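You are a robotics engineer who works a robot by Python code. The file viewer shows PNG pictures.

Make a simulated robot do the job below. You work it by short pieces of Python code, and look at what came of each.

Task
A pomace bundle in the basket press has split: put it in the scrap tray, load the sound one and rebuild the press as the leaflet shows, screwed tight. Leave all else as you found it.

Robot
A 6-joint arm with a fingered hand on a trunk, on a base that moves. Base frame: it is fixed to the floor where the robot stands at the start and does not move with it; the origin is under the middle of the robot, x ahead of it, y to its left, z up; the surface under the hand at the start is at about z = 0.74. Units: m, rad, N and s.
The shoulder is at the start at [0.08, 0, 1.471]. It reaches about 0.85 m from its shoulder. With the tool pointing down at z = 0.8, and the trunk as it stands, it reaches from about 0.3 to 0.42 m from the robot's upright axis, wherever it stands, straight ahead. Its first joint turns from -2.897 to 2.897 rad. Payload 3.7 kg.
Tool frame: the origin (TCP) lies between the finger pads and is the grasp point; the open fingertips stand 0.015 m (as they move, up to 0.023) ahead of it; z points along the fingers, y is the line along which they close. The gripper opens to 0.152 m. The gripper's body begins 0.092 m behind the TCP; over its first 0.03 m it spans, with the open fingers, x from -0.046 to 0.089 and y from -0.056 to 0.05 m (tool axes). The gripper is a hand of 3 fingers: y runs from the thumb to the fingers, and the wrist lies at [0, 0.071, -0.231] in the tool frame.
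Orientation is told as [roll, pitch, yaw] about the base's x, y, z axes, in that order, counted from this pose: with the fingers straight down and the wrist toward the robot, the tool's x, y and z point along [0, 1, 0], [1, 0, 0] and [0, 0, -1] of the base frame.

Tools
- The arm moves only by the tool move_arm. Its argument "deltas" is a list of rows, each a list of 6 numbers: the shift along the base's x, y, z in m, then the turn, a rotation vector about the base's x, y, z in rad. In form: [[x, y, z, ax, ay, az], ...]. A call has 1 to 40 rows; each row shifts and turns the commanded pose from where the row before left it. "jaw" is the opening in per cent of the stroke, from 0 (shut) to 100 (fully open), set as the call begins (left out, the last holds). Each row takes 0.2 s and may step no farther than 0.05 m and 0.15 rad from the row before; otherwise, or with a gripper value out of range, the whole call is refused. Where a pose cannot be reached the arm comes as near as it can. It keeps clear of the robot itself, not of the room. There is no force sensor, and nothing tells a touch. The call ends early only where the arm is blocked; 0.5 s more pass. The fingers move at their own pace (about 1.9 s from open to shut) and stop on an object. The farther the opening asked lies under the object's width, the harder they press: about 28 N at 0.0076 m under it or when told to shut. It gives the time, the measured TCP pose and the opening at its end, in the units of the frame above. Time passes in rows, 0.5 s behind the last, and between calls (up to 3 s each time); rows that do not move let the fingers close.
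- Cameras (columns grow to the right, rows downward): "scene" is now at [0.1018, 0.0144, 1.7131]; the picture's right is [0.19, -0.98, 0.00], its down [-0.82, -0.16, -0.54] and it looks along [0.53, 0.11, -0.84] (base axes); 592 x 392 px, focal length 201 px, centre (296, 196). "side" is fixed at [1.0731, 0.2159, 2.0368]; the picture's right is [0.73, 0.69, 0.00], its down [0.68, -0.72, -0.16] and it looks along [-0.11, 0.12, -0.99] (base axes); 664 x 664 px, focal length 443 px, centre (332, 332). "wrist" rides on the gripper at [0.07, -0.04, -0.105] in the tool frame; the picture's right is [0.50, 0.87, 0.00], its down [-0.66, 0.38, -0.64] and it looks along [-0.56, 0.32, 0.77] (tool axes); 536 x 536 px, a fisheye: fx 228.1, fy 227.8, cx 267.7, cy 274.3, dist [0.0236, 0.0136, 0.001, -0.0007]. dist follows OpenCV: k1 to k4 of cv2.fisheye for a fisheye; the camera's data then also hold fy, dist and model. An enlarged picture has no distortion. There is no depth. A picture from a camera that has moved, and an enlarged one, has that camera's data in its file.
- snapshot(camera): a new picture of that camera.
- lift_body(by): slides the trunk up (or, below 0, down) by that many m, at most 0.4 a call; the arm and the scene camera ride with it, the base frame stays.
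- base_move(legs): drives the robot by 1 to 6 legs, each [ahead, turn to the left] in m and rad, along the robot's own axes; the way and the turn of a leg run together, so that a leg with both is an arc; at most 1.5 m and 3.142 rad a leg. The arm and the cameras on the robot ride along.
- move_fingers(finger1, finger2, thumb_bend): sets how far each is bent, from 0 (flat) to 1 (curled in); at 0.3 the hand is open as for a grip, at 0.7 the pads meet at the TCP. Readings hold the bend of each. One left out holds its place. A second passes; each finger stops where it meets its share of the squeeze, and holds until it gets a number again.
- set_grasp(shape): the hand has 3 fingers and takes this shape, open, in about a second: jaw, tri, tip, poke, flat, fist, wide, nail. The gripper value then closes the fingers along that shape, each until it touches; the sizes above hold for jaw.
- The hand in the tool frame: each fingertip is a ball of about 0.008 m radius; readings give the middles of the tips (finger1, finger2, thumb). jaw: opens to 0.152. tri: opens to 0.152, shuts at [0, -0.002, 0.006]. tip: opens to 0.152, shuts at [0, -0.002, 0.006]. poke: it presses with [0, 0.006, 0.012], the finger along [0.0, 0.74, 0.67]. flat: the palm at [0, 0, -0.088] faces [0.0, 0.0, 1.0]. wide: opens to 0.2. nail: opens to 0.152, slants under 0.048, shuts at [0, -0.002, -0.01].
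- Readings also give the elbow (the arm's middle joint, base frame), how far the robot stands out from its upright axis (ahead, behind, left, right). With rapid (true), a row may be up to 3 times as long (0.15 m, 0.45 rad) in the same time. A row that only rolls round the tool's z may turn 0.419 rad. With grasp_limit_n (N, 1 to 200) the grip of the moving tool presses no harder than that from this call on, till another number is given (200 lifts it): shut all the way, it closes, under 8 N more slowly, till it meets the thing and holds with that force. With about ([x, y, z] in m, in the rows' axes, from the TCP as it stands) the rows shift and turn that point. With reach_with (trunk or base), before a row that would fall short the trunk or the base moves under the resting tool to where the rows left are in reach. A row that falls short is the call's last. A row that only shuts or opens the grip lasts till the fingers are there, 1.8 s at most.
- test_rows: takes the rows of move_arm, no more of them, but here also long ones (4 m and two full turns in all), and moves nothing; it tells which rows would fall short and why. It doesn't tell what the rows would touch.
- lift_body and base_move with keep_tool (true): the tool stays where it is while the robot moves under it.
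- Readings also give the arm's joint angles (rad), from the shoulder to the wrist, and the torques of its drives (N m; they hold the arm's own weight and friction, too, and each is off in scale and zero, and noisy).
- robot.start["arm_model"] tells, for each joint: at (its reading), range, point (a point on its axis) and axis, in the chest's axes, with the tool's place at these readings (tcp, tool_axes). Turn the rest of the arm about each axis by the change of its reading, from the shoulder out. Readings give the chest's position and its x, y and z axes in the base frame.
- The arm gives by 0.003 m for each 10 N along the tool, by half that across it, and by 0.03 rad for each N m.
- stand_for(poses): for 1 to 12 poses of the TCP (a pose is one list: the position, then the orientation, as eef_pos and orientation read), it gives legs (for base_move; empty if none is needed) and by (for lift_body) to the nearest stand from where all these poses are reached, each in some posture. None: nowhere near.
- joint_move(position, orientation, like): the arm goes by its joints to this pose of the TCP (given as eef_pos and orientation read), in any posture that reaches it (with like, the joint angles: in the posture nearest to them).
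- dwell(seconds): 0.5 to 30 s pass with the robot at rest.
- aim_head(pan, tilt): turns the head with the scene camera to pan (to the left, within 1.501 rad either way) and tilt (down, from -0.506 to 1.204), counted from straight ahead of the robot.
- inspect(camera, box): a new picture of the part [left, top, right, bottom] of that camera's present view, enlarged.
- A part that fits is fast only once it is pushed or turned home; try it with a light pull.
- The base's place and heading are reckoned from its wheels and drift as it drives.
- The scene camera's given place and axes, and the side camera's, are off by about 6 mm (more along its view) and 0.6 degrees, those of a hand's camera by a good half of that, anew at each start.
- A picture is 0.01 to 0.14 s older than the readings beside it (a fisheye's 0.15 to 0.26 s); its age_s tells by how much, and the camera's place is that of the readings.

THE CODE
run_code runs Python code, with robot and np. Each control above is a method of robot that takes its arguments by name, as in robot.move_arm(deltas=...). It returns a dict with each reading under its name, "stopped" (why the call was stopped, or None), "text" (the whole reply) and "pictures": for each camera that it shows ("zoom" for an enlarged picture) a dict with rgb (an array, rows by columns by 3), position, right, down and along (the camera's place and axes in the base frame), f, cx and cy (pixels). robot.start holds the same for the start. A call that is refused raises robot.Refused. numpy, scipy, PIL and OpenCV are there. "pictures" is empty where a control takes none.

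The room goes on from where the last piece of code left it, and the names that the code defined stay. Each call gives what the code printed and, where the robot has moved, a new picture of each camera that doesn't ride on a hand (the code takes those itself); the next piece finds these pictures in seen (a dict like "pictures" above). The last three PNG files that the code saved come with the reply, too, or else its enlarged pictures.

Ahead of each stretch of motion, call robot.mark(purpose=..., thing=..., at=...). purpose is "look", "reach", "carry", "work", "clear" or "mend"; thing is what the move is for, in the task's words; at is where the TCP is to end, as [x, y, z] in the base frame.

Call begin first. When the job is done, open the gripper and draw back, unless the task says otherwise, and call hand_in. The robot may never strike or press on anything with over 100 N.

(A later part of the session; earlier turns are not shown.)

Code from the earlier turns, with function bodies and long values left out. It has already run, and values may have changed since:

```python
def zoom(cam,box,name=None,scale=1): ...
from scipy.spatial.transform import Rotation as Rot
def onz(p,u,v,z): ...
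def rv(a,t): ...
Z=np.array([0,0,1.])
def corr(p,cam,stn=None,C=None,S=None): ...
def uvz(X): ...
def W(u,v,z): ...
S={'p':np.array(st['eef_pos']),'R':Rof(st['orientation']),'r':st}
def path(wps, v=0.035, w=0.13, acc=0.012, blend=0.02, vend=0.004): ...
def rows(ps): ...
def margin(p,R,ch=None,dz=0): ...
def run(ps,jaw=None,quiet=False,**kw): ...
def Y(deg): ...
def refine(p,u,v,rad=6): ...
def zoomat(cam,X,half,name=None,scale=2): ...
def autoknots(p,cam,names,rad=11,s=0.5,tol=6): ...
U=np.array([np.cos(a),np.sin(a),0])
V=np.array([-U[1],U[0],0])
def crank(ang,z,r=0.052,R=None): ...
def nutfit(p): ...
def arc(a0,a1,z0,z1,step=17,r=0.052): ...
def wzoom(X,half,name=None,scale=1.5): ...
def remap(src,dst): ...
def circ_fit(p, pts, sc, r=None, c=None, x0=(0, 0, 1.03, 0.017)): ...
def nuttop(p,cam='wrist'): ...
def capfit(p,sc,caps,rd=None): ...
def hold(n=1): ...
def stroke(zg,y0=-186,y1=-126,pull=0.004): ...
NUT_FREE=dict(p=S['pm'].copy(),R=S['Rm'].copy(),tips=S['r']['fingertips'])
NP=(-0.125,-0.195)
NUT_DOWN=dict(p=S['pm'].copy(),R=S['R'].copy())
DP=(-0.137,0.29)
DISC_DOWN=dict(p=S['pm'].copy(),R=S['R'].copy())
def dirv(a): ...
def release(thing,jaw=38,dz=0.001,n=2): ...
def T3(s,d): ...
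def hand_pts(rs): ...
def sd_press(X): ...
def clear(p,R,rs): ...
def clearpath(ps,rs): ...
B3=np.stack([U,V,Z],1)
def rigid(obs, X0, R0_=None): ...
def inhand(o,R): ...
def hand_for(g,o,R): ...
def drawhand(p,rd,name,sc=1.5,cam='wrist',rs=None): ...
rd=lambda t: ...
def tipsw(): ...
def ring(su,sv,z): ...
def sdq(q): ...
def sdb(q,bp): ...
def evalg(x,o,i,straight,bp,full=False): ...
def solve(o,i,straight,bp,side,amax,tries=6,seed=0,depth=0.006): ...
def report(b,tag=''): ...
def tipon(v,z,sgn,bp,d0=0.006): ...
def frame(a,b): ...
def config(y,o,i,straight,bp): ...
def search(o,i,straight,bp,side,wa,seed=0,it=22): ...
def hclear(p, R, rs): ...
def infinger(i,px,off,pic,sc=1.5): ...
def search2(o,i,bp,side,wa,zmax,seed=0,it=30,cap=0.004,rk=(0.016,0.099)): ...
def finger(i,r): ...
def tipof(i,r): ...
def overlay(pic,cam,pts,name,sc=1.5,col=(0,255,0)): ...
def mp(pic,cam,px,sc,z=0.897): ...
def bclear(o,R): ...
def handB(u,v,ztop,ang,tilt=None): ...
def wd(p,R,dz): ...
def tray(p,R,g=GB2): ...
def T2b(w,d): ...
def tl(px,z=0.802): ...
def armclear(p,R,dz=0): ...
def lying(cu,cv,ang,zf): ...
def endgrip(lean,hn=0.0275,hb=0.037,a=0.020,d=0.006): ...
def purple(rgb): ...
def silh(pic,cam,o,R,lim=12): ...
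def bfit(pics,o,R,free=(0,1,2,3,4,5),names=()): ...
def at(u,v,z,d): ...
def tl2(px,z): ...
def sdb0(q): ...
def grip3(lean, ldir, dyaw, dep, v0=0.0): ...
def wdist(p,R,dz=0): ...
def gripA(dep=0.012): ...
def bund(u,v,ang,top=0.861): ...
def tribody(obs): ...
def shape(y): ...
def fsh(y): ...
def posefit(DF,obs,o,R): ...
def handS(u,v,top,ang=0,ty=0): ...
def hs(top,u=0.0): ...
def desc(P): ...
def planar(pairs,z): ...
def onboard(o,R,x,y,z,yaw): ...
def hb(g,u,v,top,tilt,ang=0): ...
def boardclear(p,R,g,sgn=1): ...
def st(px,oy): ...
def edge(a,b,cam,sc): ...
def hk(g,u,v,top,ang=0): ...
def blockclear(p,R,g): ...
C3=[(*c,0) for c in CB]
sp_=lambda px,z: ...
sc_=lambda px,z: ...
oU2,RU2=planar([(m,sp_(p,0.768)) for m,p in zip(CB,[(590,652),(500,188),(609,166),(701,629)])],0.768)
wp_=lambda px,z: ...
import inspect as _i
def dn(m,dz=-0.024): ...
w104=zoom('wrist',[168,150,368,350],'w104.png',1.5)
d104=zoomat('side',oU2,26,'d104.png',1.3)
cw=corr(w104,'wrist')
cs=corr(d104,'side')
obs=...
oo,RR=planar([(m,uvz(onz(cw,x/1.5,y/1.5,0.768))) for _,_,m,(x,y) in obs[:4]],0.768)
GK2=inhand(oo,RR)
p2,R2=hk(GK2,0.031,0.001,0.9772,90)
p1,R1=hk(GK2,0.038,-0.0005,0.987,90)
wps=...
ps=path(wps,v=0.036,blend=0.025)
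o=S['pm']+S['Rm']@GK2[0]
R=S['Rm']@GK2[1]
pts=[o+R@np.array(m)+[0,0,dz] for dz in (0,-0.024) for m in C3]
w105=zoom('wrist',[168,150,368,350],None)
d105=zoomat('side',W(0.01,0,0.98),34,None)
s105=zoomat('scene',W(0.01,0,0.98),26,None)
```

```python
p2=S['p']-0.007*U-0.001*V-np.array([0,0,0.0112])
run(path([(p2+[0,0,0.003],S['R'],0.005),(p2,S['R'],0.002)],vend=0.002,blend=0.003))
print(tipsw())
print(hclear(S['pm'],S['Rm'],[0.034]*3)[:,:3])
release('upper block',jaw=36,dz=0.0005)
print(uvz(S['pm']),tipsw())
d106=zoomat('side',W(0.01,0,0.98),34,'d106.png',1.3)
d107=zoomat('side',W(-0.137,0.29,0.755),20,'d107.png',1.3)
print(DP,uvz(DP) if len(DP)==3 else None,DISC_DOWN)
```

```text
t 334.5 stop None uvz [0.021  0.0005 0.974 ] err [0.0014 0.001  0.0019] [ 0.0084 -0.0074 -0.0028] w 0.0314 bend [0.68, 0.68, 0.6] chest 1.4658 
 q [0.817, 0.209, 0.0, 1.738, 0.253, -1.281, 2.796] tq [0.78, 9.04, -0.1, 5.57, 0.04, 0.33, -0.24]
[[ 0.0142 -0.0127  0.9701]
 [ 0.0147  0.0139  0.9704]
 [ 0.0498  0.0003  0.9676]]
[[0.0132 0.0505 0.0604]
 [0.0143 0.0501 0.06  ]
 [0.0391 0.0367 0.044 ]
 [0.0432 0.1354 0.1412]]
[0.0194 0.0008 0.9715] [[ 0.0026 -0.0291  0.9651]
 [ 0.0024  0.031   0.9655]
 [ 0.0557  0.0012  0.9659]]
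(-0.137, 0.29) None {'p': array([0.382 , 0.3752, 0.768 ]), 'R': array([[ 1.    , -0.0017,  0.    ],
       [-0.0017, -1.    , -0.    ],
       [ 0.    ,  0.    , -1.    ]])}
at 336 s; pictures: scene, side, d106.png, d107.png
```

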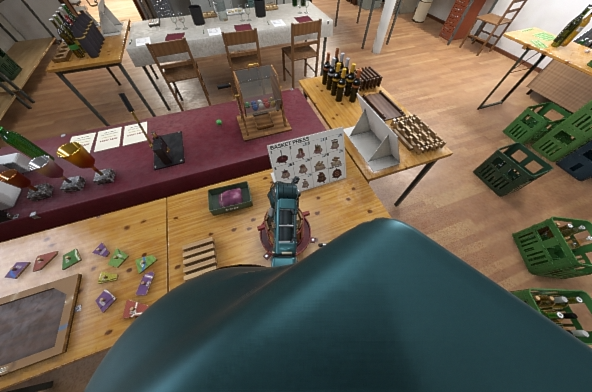

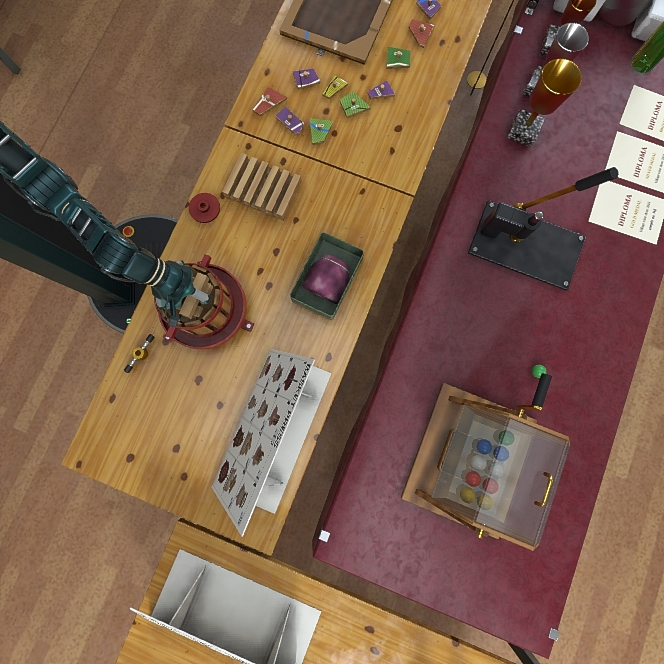

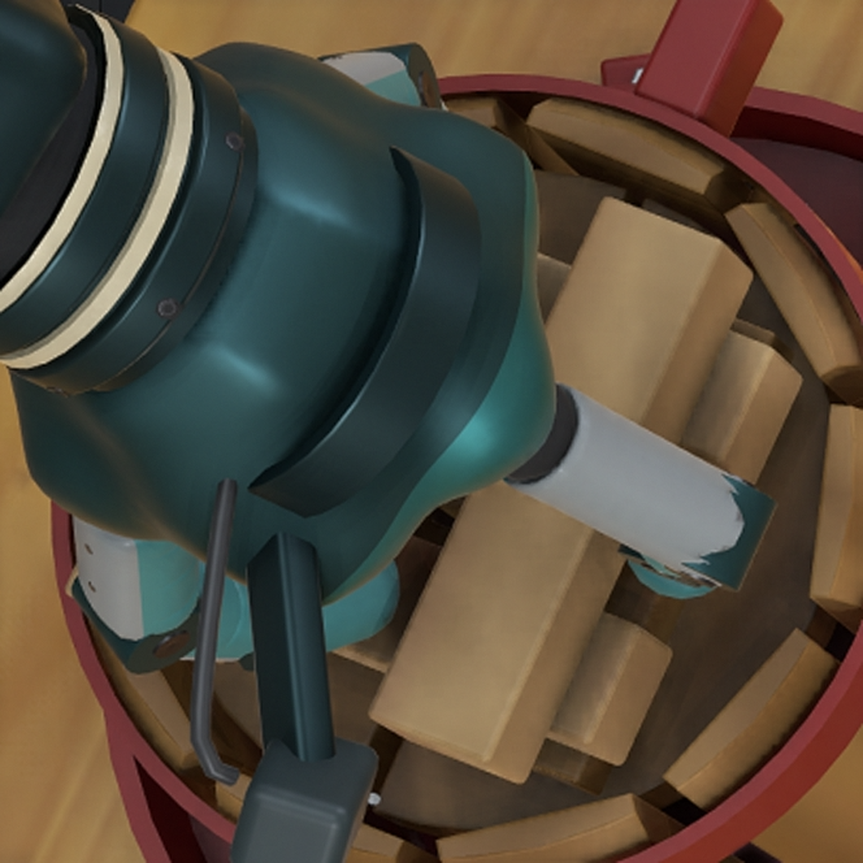

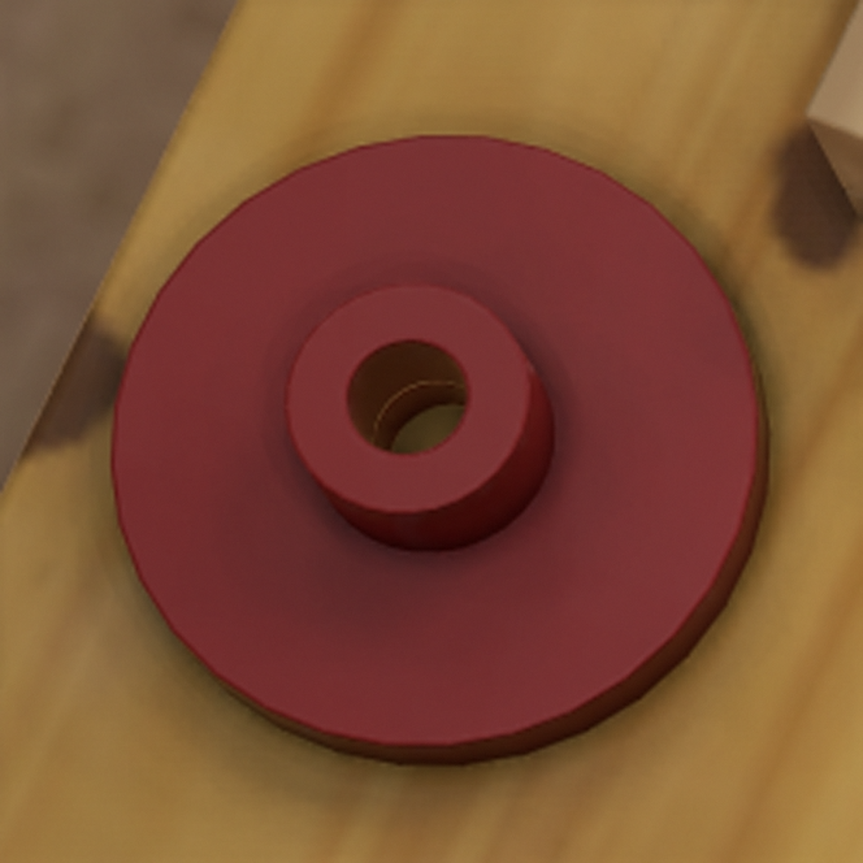

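```python
c=corr(d106,'side')
P=[uvz(onz(c,a/1.3,b/1.3,0.9765)) for a,b in [(370,716),(606,197),(718,240),(490,763)]];print(np.array(P),np.mean(P,0))
c=corr(d107,'side')
DC=onz(c,408/1.3,398/1.3,0.765);print(uvz(DC),uvz(onz(c,436/1.3,440/1.3,0.752)),uvz(DISC_DOWN['p']))
for yw in (-100,-112,-125,-140,-150,-160):
    print(yw,[ (np.round(margin(p,Y(yw))[1],2)) for p in (DC+[0,0,0.003],DC+[0,0,0.1],DC+[0,0,0.2],W(-0.07,0.15,1.03),W(0,0,1.05),W(0,0,1.0))],armclear(DC+[0,0,0.003],Y(yw)))
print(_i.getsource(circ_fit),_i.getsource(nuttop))
```

```text
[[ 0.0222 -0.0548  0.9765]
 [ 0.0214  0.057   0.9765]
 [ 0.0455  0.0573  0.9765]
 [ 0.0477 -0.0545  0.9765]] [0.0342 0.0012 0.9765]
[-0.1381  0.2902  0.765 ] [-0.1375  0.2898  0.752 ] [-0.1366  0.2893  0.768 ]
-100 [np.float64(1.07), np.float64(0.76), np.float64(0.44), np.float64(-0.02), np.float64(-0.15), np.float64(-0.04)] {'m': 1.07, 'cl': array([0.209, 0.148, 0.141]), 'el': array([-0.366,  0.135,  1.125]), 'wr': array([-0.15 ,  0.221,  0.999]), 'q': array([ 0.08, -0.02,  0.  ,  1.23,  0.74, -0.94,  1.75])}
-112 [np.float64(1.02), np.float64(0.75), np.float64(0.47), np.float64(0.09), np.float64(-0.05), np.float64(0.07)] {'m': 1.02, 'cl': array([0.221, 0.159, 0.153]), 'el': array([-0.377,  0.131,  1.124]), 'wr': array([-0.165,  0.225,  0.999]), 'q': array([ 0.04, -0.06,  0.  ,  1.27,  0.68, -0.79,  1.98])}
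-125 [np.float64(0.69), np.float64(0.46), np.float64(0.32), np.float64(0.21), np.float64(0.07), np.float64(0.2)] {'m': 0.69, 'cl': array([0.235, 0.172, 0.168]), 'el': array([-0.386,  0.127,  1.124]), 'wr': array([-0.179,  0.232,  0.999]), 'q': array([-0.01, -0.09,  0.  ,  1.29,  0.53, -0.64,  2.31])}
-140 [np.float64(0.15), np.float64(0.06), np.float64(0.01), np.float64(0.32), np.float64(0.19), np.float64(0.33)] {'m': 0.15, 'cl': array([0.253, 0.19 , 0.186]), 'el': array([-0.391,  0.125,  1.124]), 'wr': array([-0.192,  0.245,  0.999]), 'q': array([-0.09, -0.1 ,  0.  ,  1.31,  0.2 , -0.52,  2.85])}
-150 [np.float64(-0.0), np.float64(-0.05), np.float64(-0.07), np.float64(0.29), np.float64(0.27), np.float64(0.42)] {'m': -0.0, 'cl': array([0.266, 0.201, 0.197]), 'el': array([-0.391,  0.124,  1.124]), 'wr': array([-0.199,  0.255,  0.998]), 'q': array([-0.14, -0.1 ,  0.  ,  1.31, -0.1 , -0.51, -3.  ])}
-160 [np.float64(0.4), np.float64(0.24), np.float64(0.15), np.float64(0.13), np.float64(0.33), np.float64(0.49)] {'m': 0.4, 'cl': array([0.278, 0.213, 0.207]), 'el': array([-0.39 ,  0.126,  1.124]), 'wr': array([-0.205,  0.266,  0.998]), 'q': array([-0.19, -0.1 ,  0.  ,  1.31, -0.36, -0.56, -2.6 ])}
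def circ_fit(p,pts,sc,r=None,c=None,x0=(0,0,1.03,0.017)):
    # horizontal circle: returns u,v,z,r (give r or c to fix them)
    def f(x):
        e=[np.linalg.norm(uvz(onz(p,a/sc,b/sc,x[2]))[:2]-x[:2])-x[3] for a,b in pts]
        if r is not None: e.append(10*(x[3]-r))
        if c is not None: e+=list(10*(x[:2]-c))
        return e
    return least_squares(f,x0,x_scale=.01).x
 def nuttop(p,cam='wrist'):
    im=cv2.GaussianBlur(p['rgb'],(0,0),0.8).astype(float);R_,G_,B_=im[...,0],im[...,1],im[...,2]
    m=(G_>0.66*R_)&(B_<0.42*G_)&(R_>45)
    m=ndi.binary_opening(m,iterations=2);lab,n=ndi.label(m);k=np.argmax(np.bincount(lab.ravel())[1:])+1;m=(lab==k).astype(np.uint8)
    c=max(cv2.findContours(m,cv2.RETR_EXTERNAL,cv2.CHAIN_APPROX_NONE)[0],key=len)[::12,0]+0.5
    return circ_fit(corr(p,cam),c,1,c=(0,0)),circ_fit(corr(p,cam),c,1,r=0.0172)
at 336 s; pictures: none, as the robot has not moved
```

```python
Rg=Y(-120);pg=W(-0.1387,0.2895,0.7675)
q=uvz(S['p'])
wps=[(W(q[0],q[1],1.0),S['R'],0.015),(W(q[0],q[1]+0.002,1.05),Y(-176)),(W(-0.05,0.15,1.03),Y(-135)),(W(-0.1387,0.2895,0.90),Rg),(pg+[0,0,0.035],Rg),(pg,Rg,0.012)]
ps=path(wps,v=0.042,w=0.14,blend=0.016)
for p,R in ps:
    a=armclear(p,R)
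    print(uvz(p).round(3),hclear(p,R,[0.0375]*3)[:,:3].min(0).round(3),a['m'],a['cl'])
t=robot.test_rows(deltas=rows(ps)[:40])['text'];print(t[:300])
ok='every row is in reach' in t and min(hclear(p,R,[0.0375]*3)[:,:3].min() for p,R in ps)>0.008
if ok:
    robot.mark(purpose='reach',thing='disc',at=list(map(float,pg)))
    run(ps,jaw=38)
    print(tipsw())
    w108=zoom('wrist',[168,150,368,350],'w108.png',1.5)
    d108=zoomat('side',W(0.0,0,0.98),34,'d108.png',1.3)
```

```text
[0.019 0.    0.984] [0.016 0.045 0.052] 0.2 [0.15  0.224 0.226]
[0.019 0.    0.998] [0.016 0.059 0.065] 0.19 [0.164 0.231 0.234]
[0.019 0.001 1.017] [0.016 0.077 0.083] 0.19 [0.183 0.239 0.241]
[0.018 0.004 1.044] [0.021 0.103 0.109] 0.2 [0.203 0.237 0.237]
[0.007 0.028 1.047] [0.014 0.105 0.111] 0.26 [0.209 0.242 0.241]
[-0.006  0.056  1.043] [0.015 0.1   0.105] 0.33 [0.214 0.249 0.248]
[-0.019  0.084  1.039] [0.036 0.098 0.101] 0.35 [0.216 0.257 0.256]
[-0.032  0.113  1.035] [0.058 0.093 0.097] 0.33 [0.219 0.262 0.264]
[-0.046  0.141  1.031] [0.083 0.092 0.096] 0.31 [0.224 0.266 0.268]
[-0.062  0.168  1.013] [0.107 0.089 0.087] 0.36 [0.221 0.267 0.269]
[-0.079  0.195  0.988] [0.131 0.095 0.084] 0.46 [0.219 0.258 0.261]
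[-0.096  0.223  0.962] [0.161 0.108 0.094] 0.5 [0.222 0.247 0.249]
[-0.113  0.25   0.937] [0.193 0.129 0.112] 0.55 [0.23  0.239 0.24 ]
[-0.131  0.277  0.912] [0.225 0.153 0.134] 0.53 [0.243 0.237 0.237]
[-0.139  0.289  0.878] [0.24  0.164 0.143] 0.56 [0.243 0.223 0.222]
[-0.139  0.289  0.841] [0.24  0.164 0.144] 0.63 [0.234 0.2   0.198]
[-0.139  0.289  0.815] [0.24  0.164 0.148] 0.69 [0.23  0.186 0.183]
[-0.139  0.289  0.8  ] [0.24  0.164 0.152] 0.73 [0.229 0.179 0.176]
[-0.139  0.289  0.788] [0.24  0.164 0.157] 0.76 [0.229 0.174 0.17 ]
[-0.139  0.289  0.776] [0.24  0.164 0.161] 0.8 [0.229 0.17  0.166]
[-0.139  0.289  0.767] [0.24  0.164 0.163] 0.83 [0.229 0.167 0.163]
every row is in reach
fingertips at the last pose, as now bent (base frame): [[0.408, 0.354, 0.761], [0.349, 0.363, 0.761], [0.386, 0.411, 0.761]]
t 340.4 stop None uvz [-0.1376  0.29    0.7664] err [ 0.0008  0.0008 -0.0011] [ 0.0024  0.0027 -0.0048] w 0.0569 bend [0.55, 0.55, 0.55] chest 1.467 
 q [0.014, -0.075, 0.0, 1.283, 0.607, -0.695, 2.171] tq [0.95, 5.45, -0.14, 6.33, 0.35, 0.21, -0.17]
[[-0.1201  0.2582  0.7602]
 [-0.1751  0.2897  0.7605]
 [-0.1194  0.3224  0.7605]]
at 340 s; pictures: scene, side, w108.png, d108.png
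```

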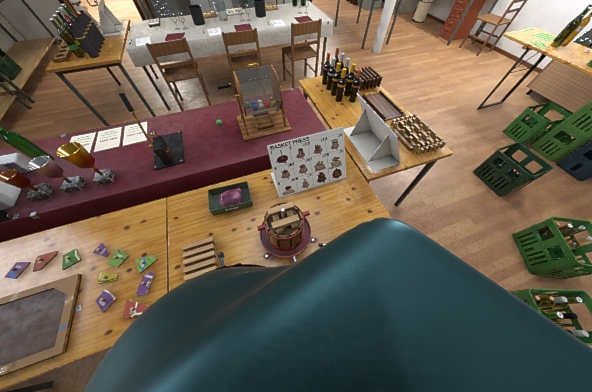

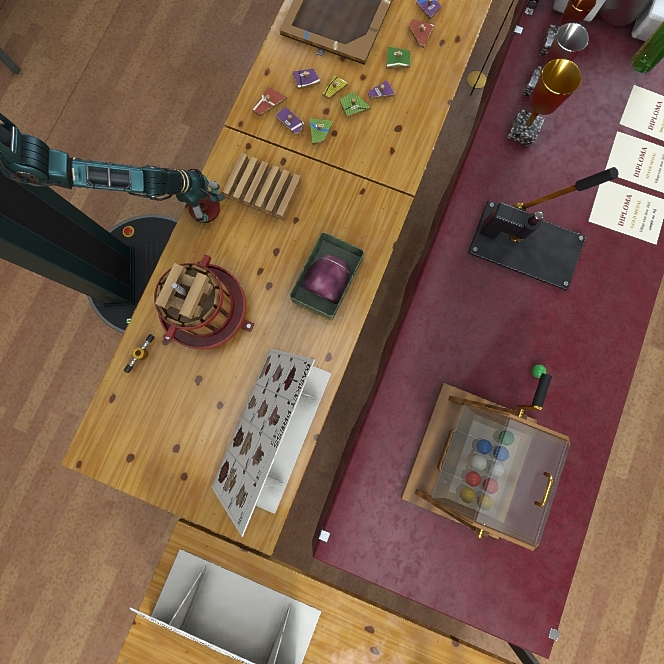

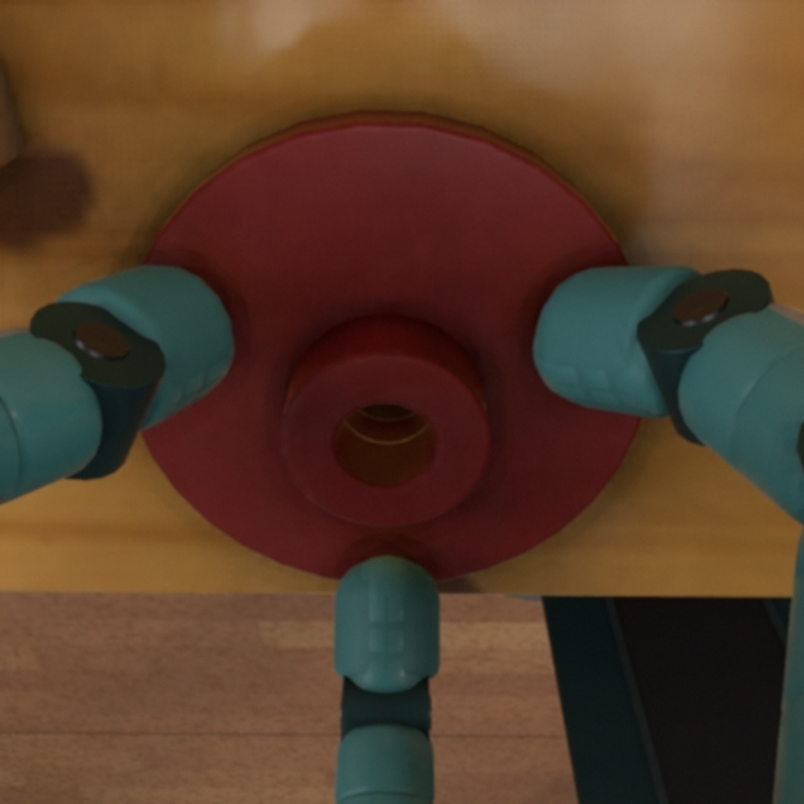

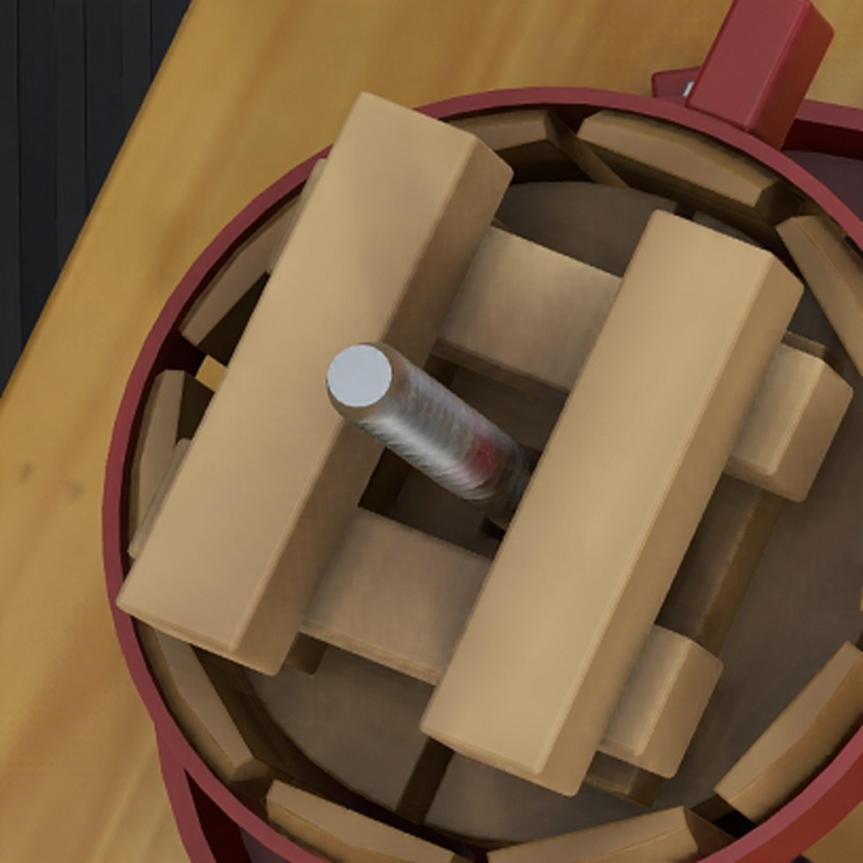

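```python
run(hold(4),jaw=0,grasp_limit_n=18)
print(tipsw())
w109=zoom('wrist',[218,215,318,315],'w109.png',1.5)
c=corr(d108,'side');print('spindle top',uvz(onz(c,360/1.3,375/1.3,1.019)))
```

```text
t 342.3 stop None uvz [-0.1375  0.29    0.7664] err [ 0.0009  0.0009 -0.0011] [ 0.0051  0.0003 -0.0028] w 0.0289 bend [0.63, 0.62, 0.63] chest 1.467 
 q [0.014, -0.077, 0.0, 1.283, 0.609, -0.693, 2.168] tq [0.8, 5.43, -0.15, 5.99, 0.44, 0.14, -0.09]
[[-0.1264  0.2705  0.76  ]
 [-0.1624  0.2908  0.7597]
 [-0.1262  0.3091  0.7607]]
spindle top [0.0002 0.0002 1.019 ]
at 342 s; pictures: scene, side, w109.png
```

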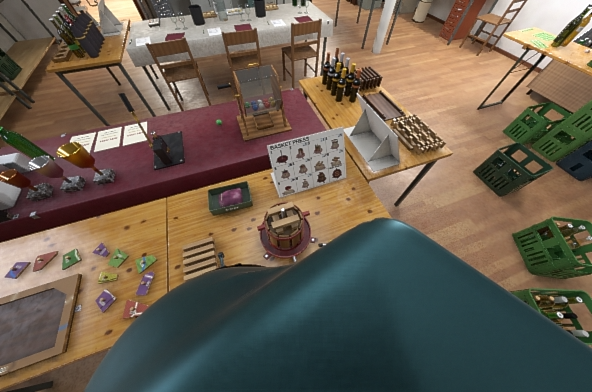

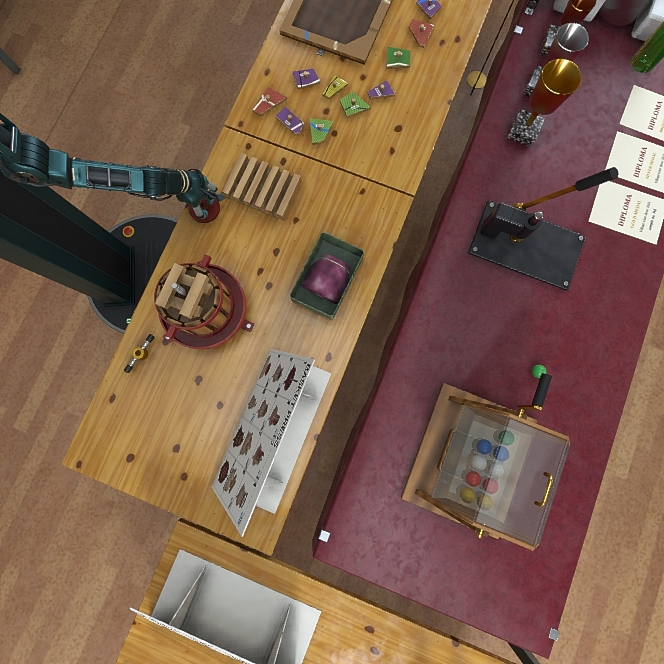

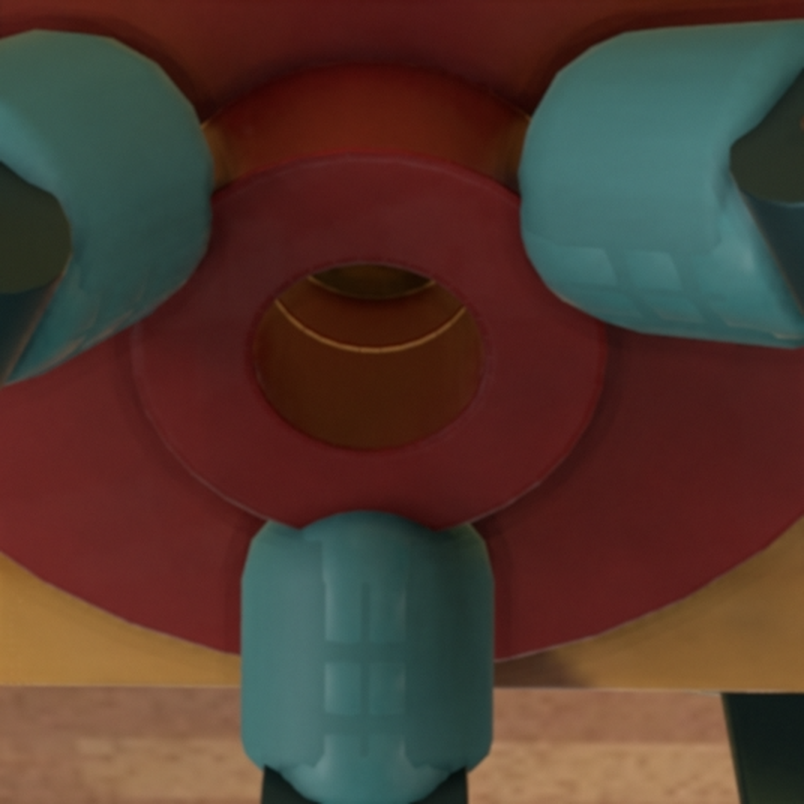

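```python
cw=corr(w109,'wrist')
x=circ_fit(cw,[(255,356),(484,356),(369,262),(369,450),(276,299),(464,303)],1.5,r=0.0088,x0=(-0.138,0.29,0.765,0.0088));print(x)
bc=onz(cw,369.5/1.5,354/1.5,0.765);print(uvz(bc))
GD=inhand(bc,B3);print(GD)
def hd(u,v,top,ang): return hand_for(GD,W(u,v,top),rv(Z,np.radians(ang))@B3)
p1,R1=hd(-0.001,-0.0003,1.0465,-35);print(uvz(p1))
q=uvz(S['p'])
wps=[(S['p']+[0,0,0.03],S['R'],0.015),(W(-0.13,0.275,0.95),Y(-121)),(W(-0.065,0.14,1.056),Y(-134)),(p1+[0,0,0.008],R1),(p1,R1,0.006)]
ps=path(wps,v=0.038,w=0.13,blend=0.02)
for p,R in ps:
    a=armclear(p,R);o=uvz(p+R@GD[0])
    print(uvz(p).round(3),'disc bottom %.3f rim to axis %.3f'%(o[2]-0.021,np.hypot(*o[:2])-0.0475),a['m'],a['cl'])
t=robot.test_rows(deltas=rows(ps)[:40])['text'];print(t[:300])
```

```text
[-0.1368  0.29    0.7647  0.0088]
[-0.136  0.29   0.765]
(array([ 0.0013, -0.0007,  0.0014]), array([[ 0.8646, -0.5024, -0.001 ],
       [-0.5024, -0.8646, -0.005 ],
       [ 0.0016,  0.0048, -1.    ]]))
[-0.0022  0.0006  1.0479]
[-0.139  0.289  0.778] disc bottom 0.756 rim to axis 0.273 0.79 [0.229 0.17  0.167]
[-0.139  0.289  0.793] disc bottom 0.770 rim to axis 0.273 0.75 [0.229 0.176 0.172]
[-0.138  0.288  0.809] disc bottom 0.787 rim to axis 0.271 0.71 [0.229 0.182 0.179]
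[-0.137  0.286  0.836] disc bottom 0.814 rim to axis 0.269 0.65 [0.229 0.194 0.192]
[-0.134  0.282  0.872] disc bottom 0.849 rim to axis 0.265 0.59 [0.234 0.213 0.212]
[-0.132  0.279  0.908] disc bottom 0.885 rim to axis 0.261 0.54 [0.243 0.236 0.236]
[-0.13   0.274  0.943] disc bottom 0.921 rim to axis 0.255 0.5 [0.255 0.259 0.26 ]
[-0.119  0.253  0.968] disc bottom 0.945 rim to axis 0.231 0.44 [0.251 0.267 0.269]
[-0.106  0.226  0.989] disc bottom 0.966 rim to axis 0.201 0.39 [0.244 0.273 0.275]
[-0.093  0.199  1.01 ] disc bottom 0.987 rim to axis 0.172 0.35 [0.242 0.281 0.283]
[-0.081  0.172  1.031] disc bottom 1.008 rim to axis 0.142 0.28 [0.243 0.281 0.283]
[-0.068  0.145  1.051] disc bottom 1.028 rim to axis 0.112 0.2 [0.248 0.276 0.275]
[-0.053  0.114  1.056] disc bottom 1.034 rim to axis 0.077 0.19 [0.242 0.264 0.263]
[-0.038  0.08   1.056] disc bottom 1.034 rim to axis 0.040 0.2 [0.231 0.255 0.254]
[-0.023  0.047  1.056] disc bottom 1.034 rim to axis 0.004 0.23 [0.223 0.247 0.246]
[-0.011  0.021  1.056] disc bottom 1.034 rim to axis -0.025 0.26 [0.217 0.241 0.241]
[-0.005  0.006  1.055] disc bottom 1.032 rim to axis -0.041 0.28 [0.214 0.238 0.238]
[-0.002  0.001  1.053] disc bottom 1.030 rim to axis -0.046 0.29 [0.212 0.237 0.238]
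[-0.002  0.001  1.048] disc bottom 1.026 rim to axis -0.046 0.31 [0.209 0.238 0.239]
every row is in reach
fingertips at the last pose, as now bent (base frame): [[0.621, 0.137, 1.042], [0.591, 0.165, 1.042], [0.63, 0.174, 1.042]]
at 342 s; pictures: scene, side
```

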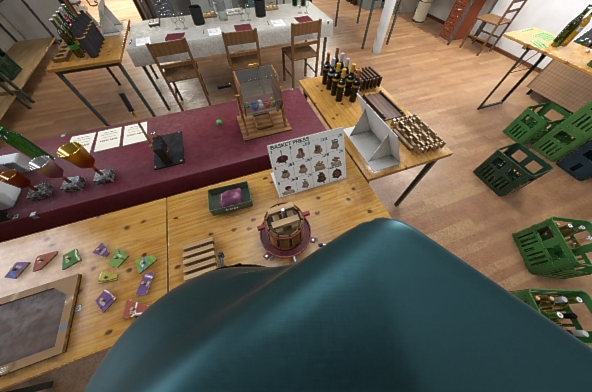

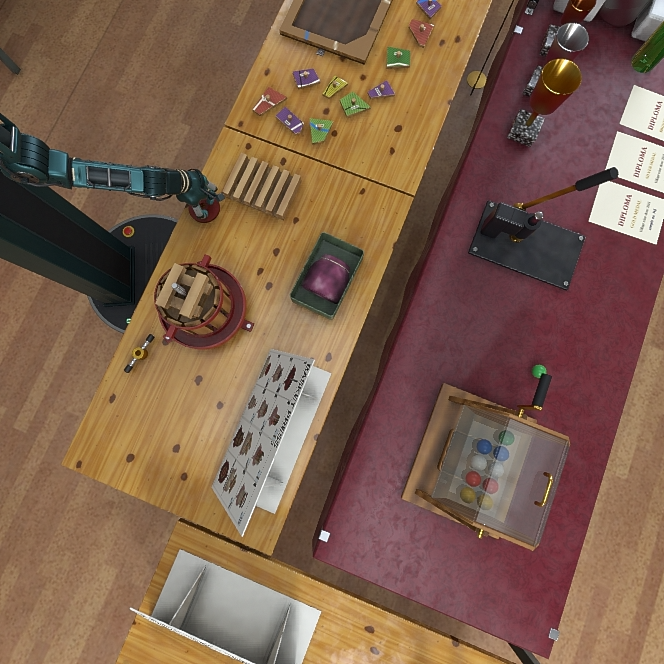

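```python
GD=inhand(W(-0.1378,0.290,0.765),B3)
p1,R1=hd(-0.001,-0.0003,1.0455,-35);print(uvz(p1))
wps[-2]=(p1+[0,0,0.009],R1);wps[-1]=(p1,R1,0.006)
ps=path(wps,v=0.038,w=0.13,blend=0.02)
robot.mark(purpose='carry',thing='disc',at=list(map(float,hd(0,0,0.998,-35)[0])))
run(ps)
print(tipsw(),uvz(S['pm']+S['Rm']@GD[0]))
def ring(z,r,c=(0,0),n=24): return [W(c[0]+r*np.cos(a),c[1]+r*np.sin(a),z) for a in np.linspace(0,2*np.pi,n,endpoint=False)]
zt=(S['pm']+S['Rm']@GD[0])[2]
pts=ring(zt,0.0088,n=12)+ring(zt-0.013,0.0475)
d110=zoomat('side',W(0.0,0,1.03),24,'d110r.png',1.3);overlay(d110,'side',pts,'d110.png',1.3)
s110=zoomat('scene',W(0.0,0,1.03),20,None);overlay(s110,'scene',pts,'s110.png',1.6)
w110=zoom('wrist',[218,215,318,315],None);overlay(w110,'wrist',pts,'w110.png',1.5)
```

```text
[-0.0008 -0.0004  1.0469]
t 346.6 stop None uvz [0.0008 0.     1.0477] err [0.0013 0.001  0.0008] [0.0084 0.0017 0.0029] w 0.0286 bend [0.63, 0.62, 0.63] chest 1.4653 
 q [0.906, 0.29, 0.0, 1.922, 0.538, -1.702, 2.471] tq [0.66, 12.84, -0.26, 7.99, 0.72, 0.63, -0.14]
[[-0.0012 -0.0223  1.0411]
 [-0.0184  0.0141  1.0424]
 [ 0.0203  0.0093  1.0417]] [0.0006 0.0002 1.0463]
at 347 s; pictures: scene, side, d110.png, s110.png, w110.png
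```

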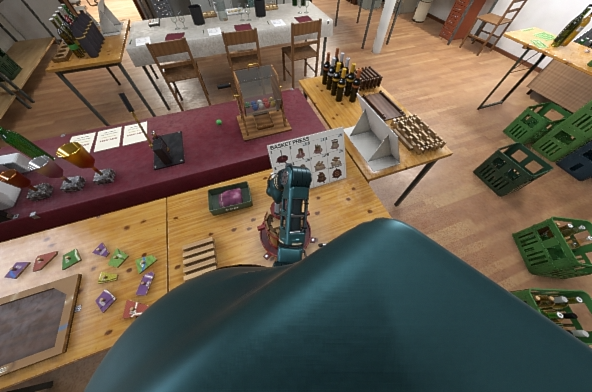

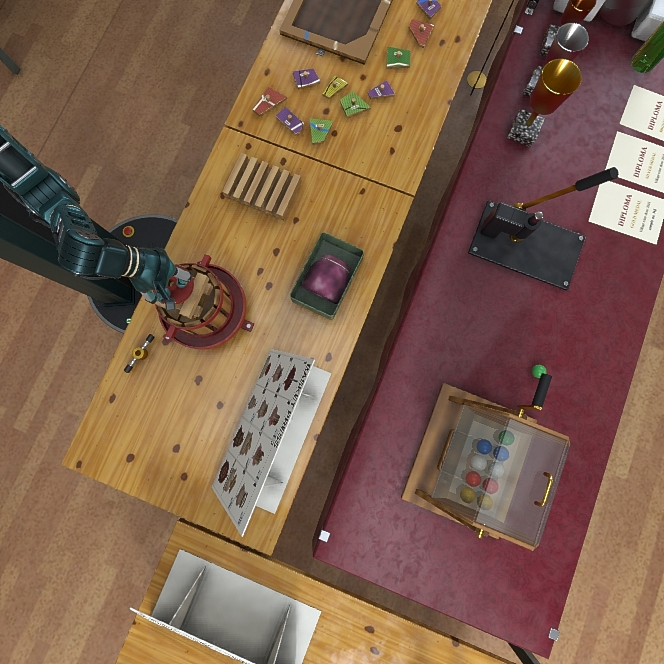

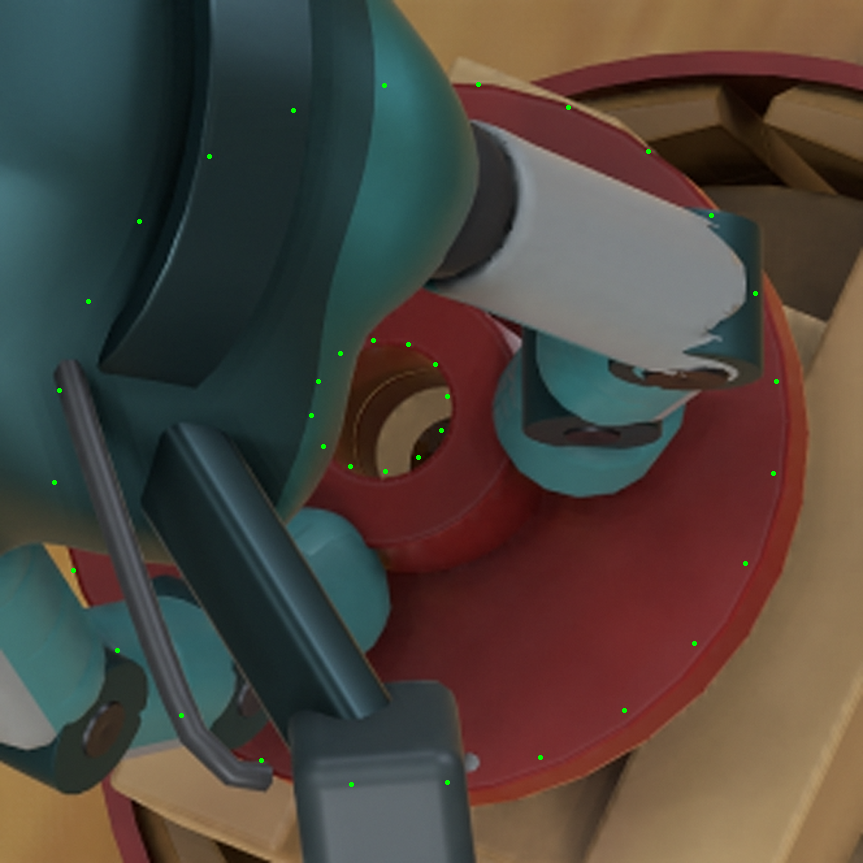

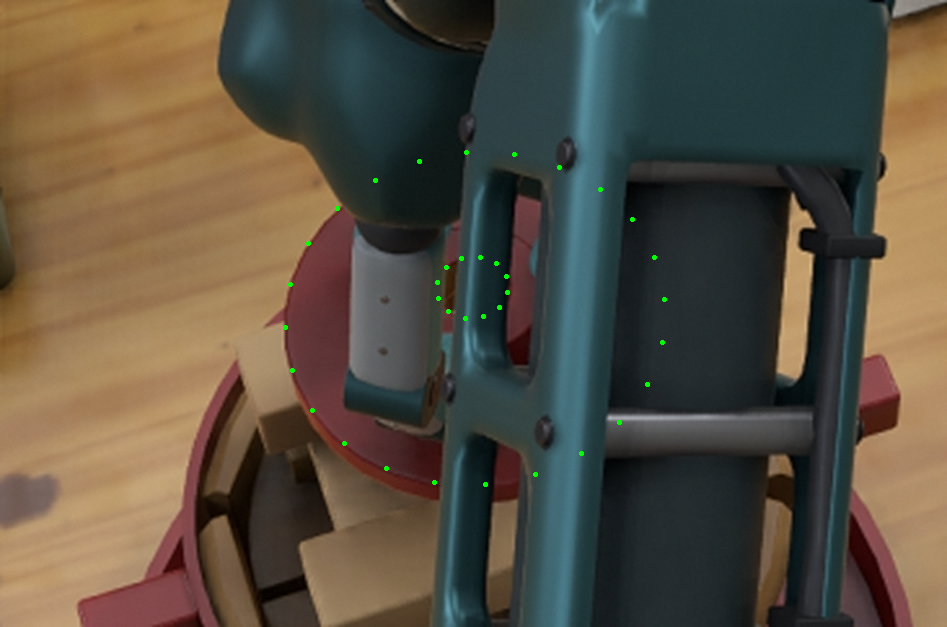

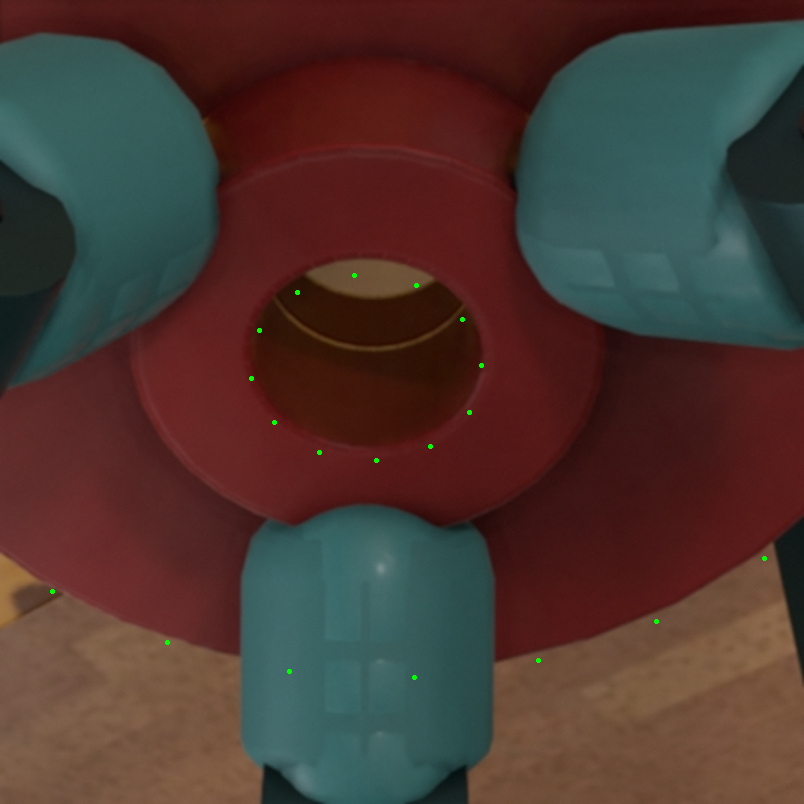

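```python
p=S['p']-0.0008*U
run(path([(p-[0,0,0.003],S['R'],0.004),(p-[0,0,0.016],S['R'],0.004)],blend=0.002))
zt=(S['pm']+S['Rm']@GD[0])[2];print(zt)
w111=zoom('wrist',[218,215,318,315],'w111.png',1.2)
```

```text
t 348.2 stop None uvz [-0.001   0.0013  1.0299] err [-0.0001  0.0018 -0.001 ] [0.0084 0.0017 0.0029] w 0.0281 bend [0.63, 0.62, 0.63] chest 1.4653 
 q [0.906, 0.265, 0.0, 1.888, 0.534, -1.651, 2.442] tq [1.12, 13.76, 0.06, 8.79, 0.85, 0.5, -0.05]
1.0285009200176
at 348 s; pictures: scene, side, w111.png
```

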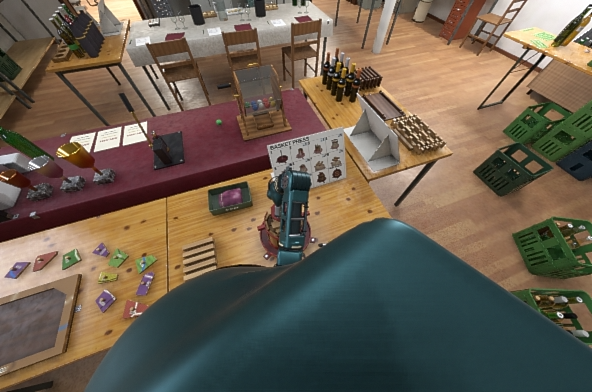

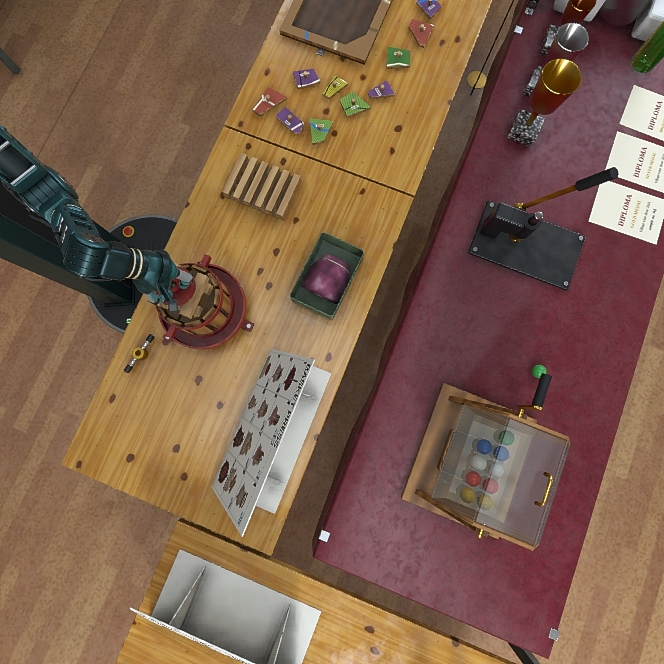

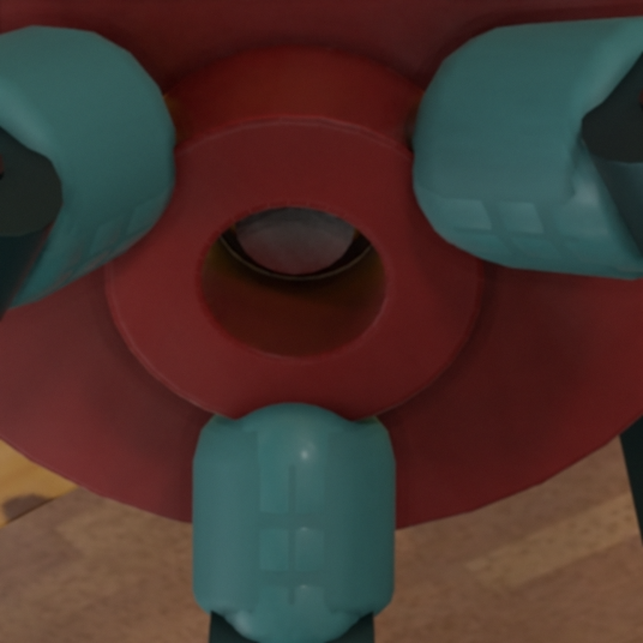

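```python
p=W(-0.0012,-0.0005,0.9992)
run(path([(p+[0,0,0.004],S['R'],0.008),(p,S['R'],0.003)],blend=0.002,vend=0.002))
zt=(S['pm']+S['Rm']@GD[0])[2];print(zt)
release('disc',jaw=38,dz=0.001)
d112=zoomat('side',W(0.0,0,0.99),28,None);overlay(d112,'side',ring(0.985,0.0475)+ring(0.998,0.0175,n=12),'d112.png',1.3)
d113=zoomat('side',W(-0.123,-0.195,0.765),28,'d113.png',1.3)
s113=zoomat('scene',W(-0.123,-0.195,0.765),16,'s113.png',1.3)
print(NP,uvz(NUT_DOWN['p']),Rot.from_matrix(NUT_DOWN['R']@Y(0).T).as_rotvec(degrees=True),NUT_FREE)
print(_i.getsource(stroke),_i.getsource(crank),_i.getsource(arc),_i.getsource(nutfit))
```

```text
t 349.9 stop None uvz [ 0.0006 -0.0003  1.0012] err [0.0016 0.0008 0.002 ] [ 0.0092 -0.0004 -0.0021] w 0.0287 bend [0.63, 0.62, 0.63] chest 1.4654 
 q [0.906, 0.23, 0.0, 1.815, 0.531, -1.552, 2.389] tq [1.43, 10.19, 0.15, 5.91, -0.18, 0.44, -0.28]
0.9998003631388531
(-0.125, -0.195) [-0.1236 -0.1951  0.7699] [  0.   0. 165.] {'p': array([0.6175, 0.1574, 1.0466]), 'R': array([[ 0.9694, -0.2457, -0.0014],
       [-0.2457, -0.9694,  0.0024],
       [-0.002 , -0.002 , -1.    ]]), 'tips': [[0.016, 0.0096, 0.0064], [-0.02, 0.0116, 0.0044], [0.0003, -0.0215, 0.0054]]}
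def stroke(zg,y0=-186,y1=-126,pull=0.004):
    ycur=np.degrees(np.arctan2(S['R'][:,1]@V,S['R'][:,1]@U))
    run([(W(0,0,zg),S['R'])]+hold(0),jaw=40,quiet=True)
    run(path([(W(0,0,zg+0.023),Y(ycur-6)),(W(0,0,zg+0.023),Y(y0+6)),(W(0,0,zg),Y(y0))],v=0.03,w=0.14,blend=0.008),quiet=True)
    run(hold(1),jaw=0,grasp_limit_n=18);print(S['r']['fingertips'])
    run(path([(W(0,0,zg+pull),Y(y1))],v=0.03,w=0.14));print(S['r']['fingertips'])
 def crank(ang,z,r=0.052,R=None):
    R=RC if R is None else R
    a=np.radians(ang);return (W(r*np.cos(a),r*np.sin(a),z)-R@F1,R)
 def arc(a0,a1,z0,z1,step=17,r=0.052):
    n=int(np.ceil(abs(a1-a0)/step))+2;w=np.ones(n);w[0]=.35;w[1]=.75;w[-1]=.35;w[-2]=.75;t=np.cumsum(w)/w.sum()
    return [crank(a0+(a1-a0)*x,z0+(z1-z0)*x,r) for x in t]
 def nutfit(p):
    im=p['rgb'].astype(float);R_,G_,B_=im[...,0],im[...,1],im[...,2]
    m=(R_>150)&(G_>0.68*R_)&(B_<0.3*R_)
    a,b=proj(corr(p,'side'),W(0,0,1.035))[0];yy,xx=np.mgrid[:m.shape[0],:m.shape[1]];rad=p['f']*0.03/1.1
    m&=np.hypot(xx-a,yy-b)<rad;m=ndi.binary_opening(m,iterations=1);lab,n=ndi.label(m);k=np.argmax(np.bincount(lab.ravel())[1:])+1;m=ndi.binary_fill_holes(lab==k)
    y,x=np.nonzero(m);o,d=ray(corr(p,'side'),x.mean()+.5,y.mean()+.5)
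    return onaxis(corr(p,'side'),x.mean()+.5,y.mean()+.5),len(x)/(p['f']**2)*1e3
at 352 s; pictures: scene, side, d112.png, d113.png, s113.png
```

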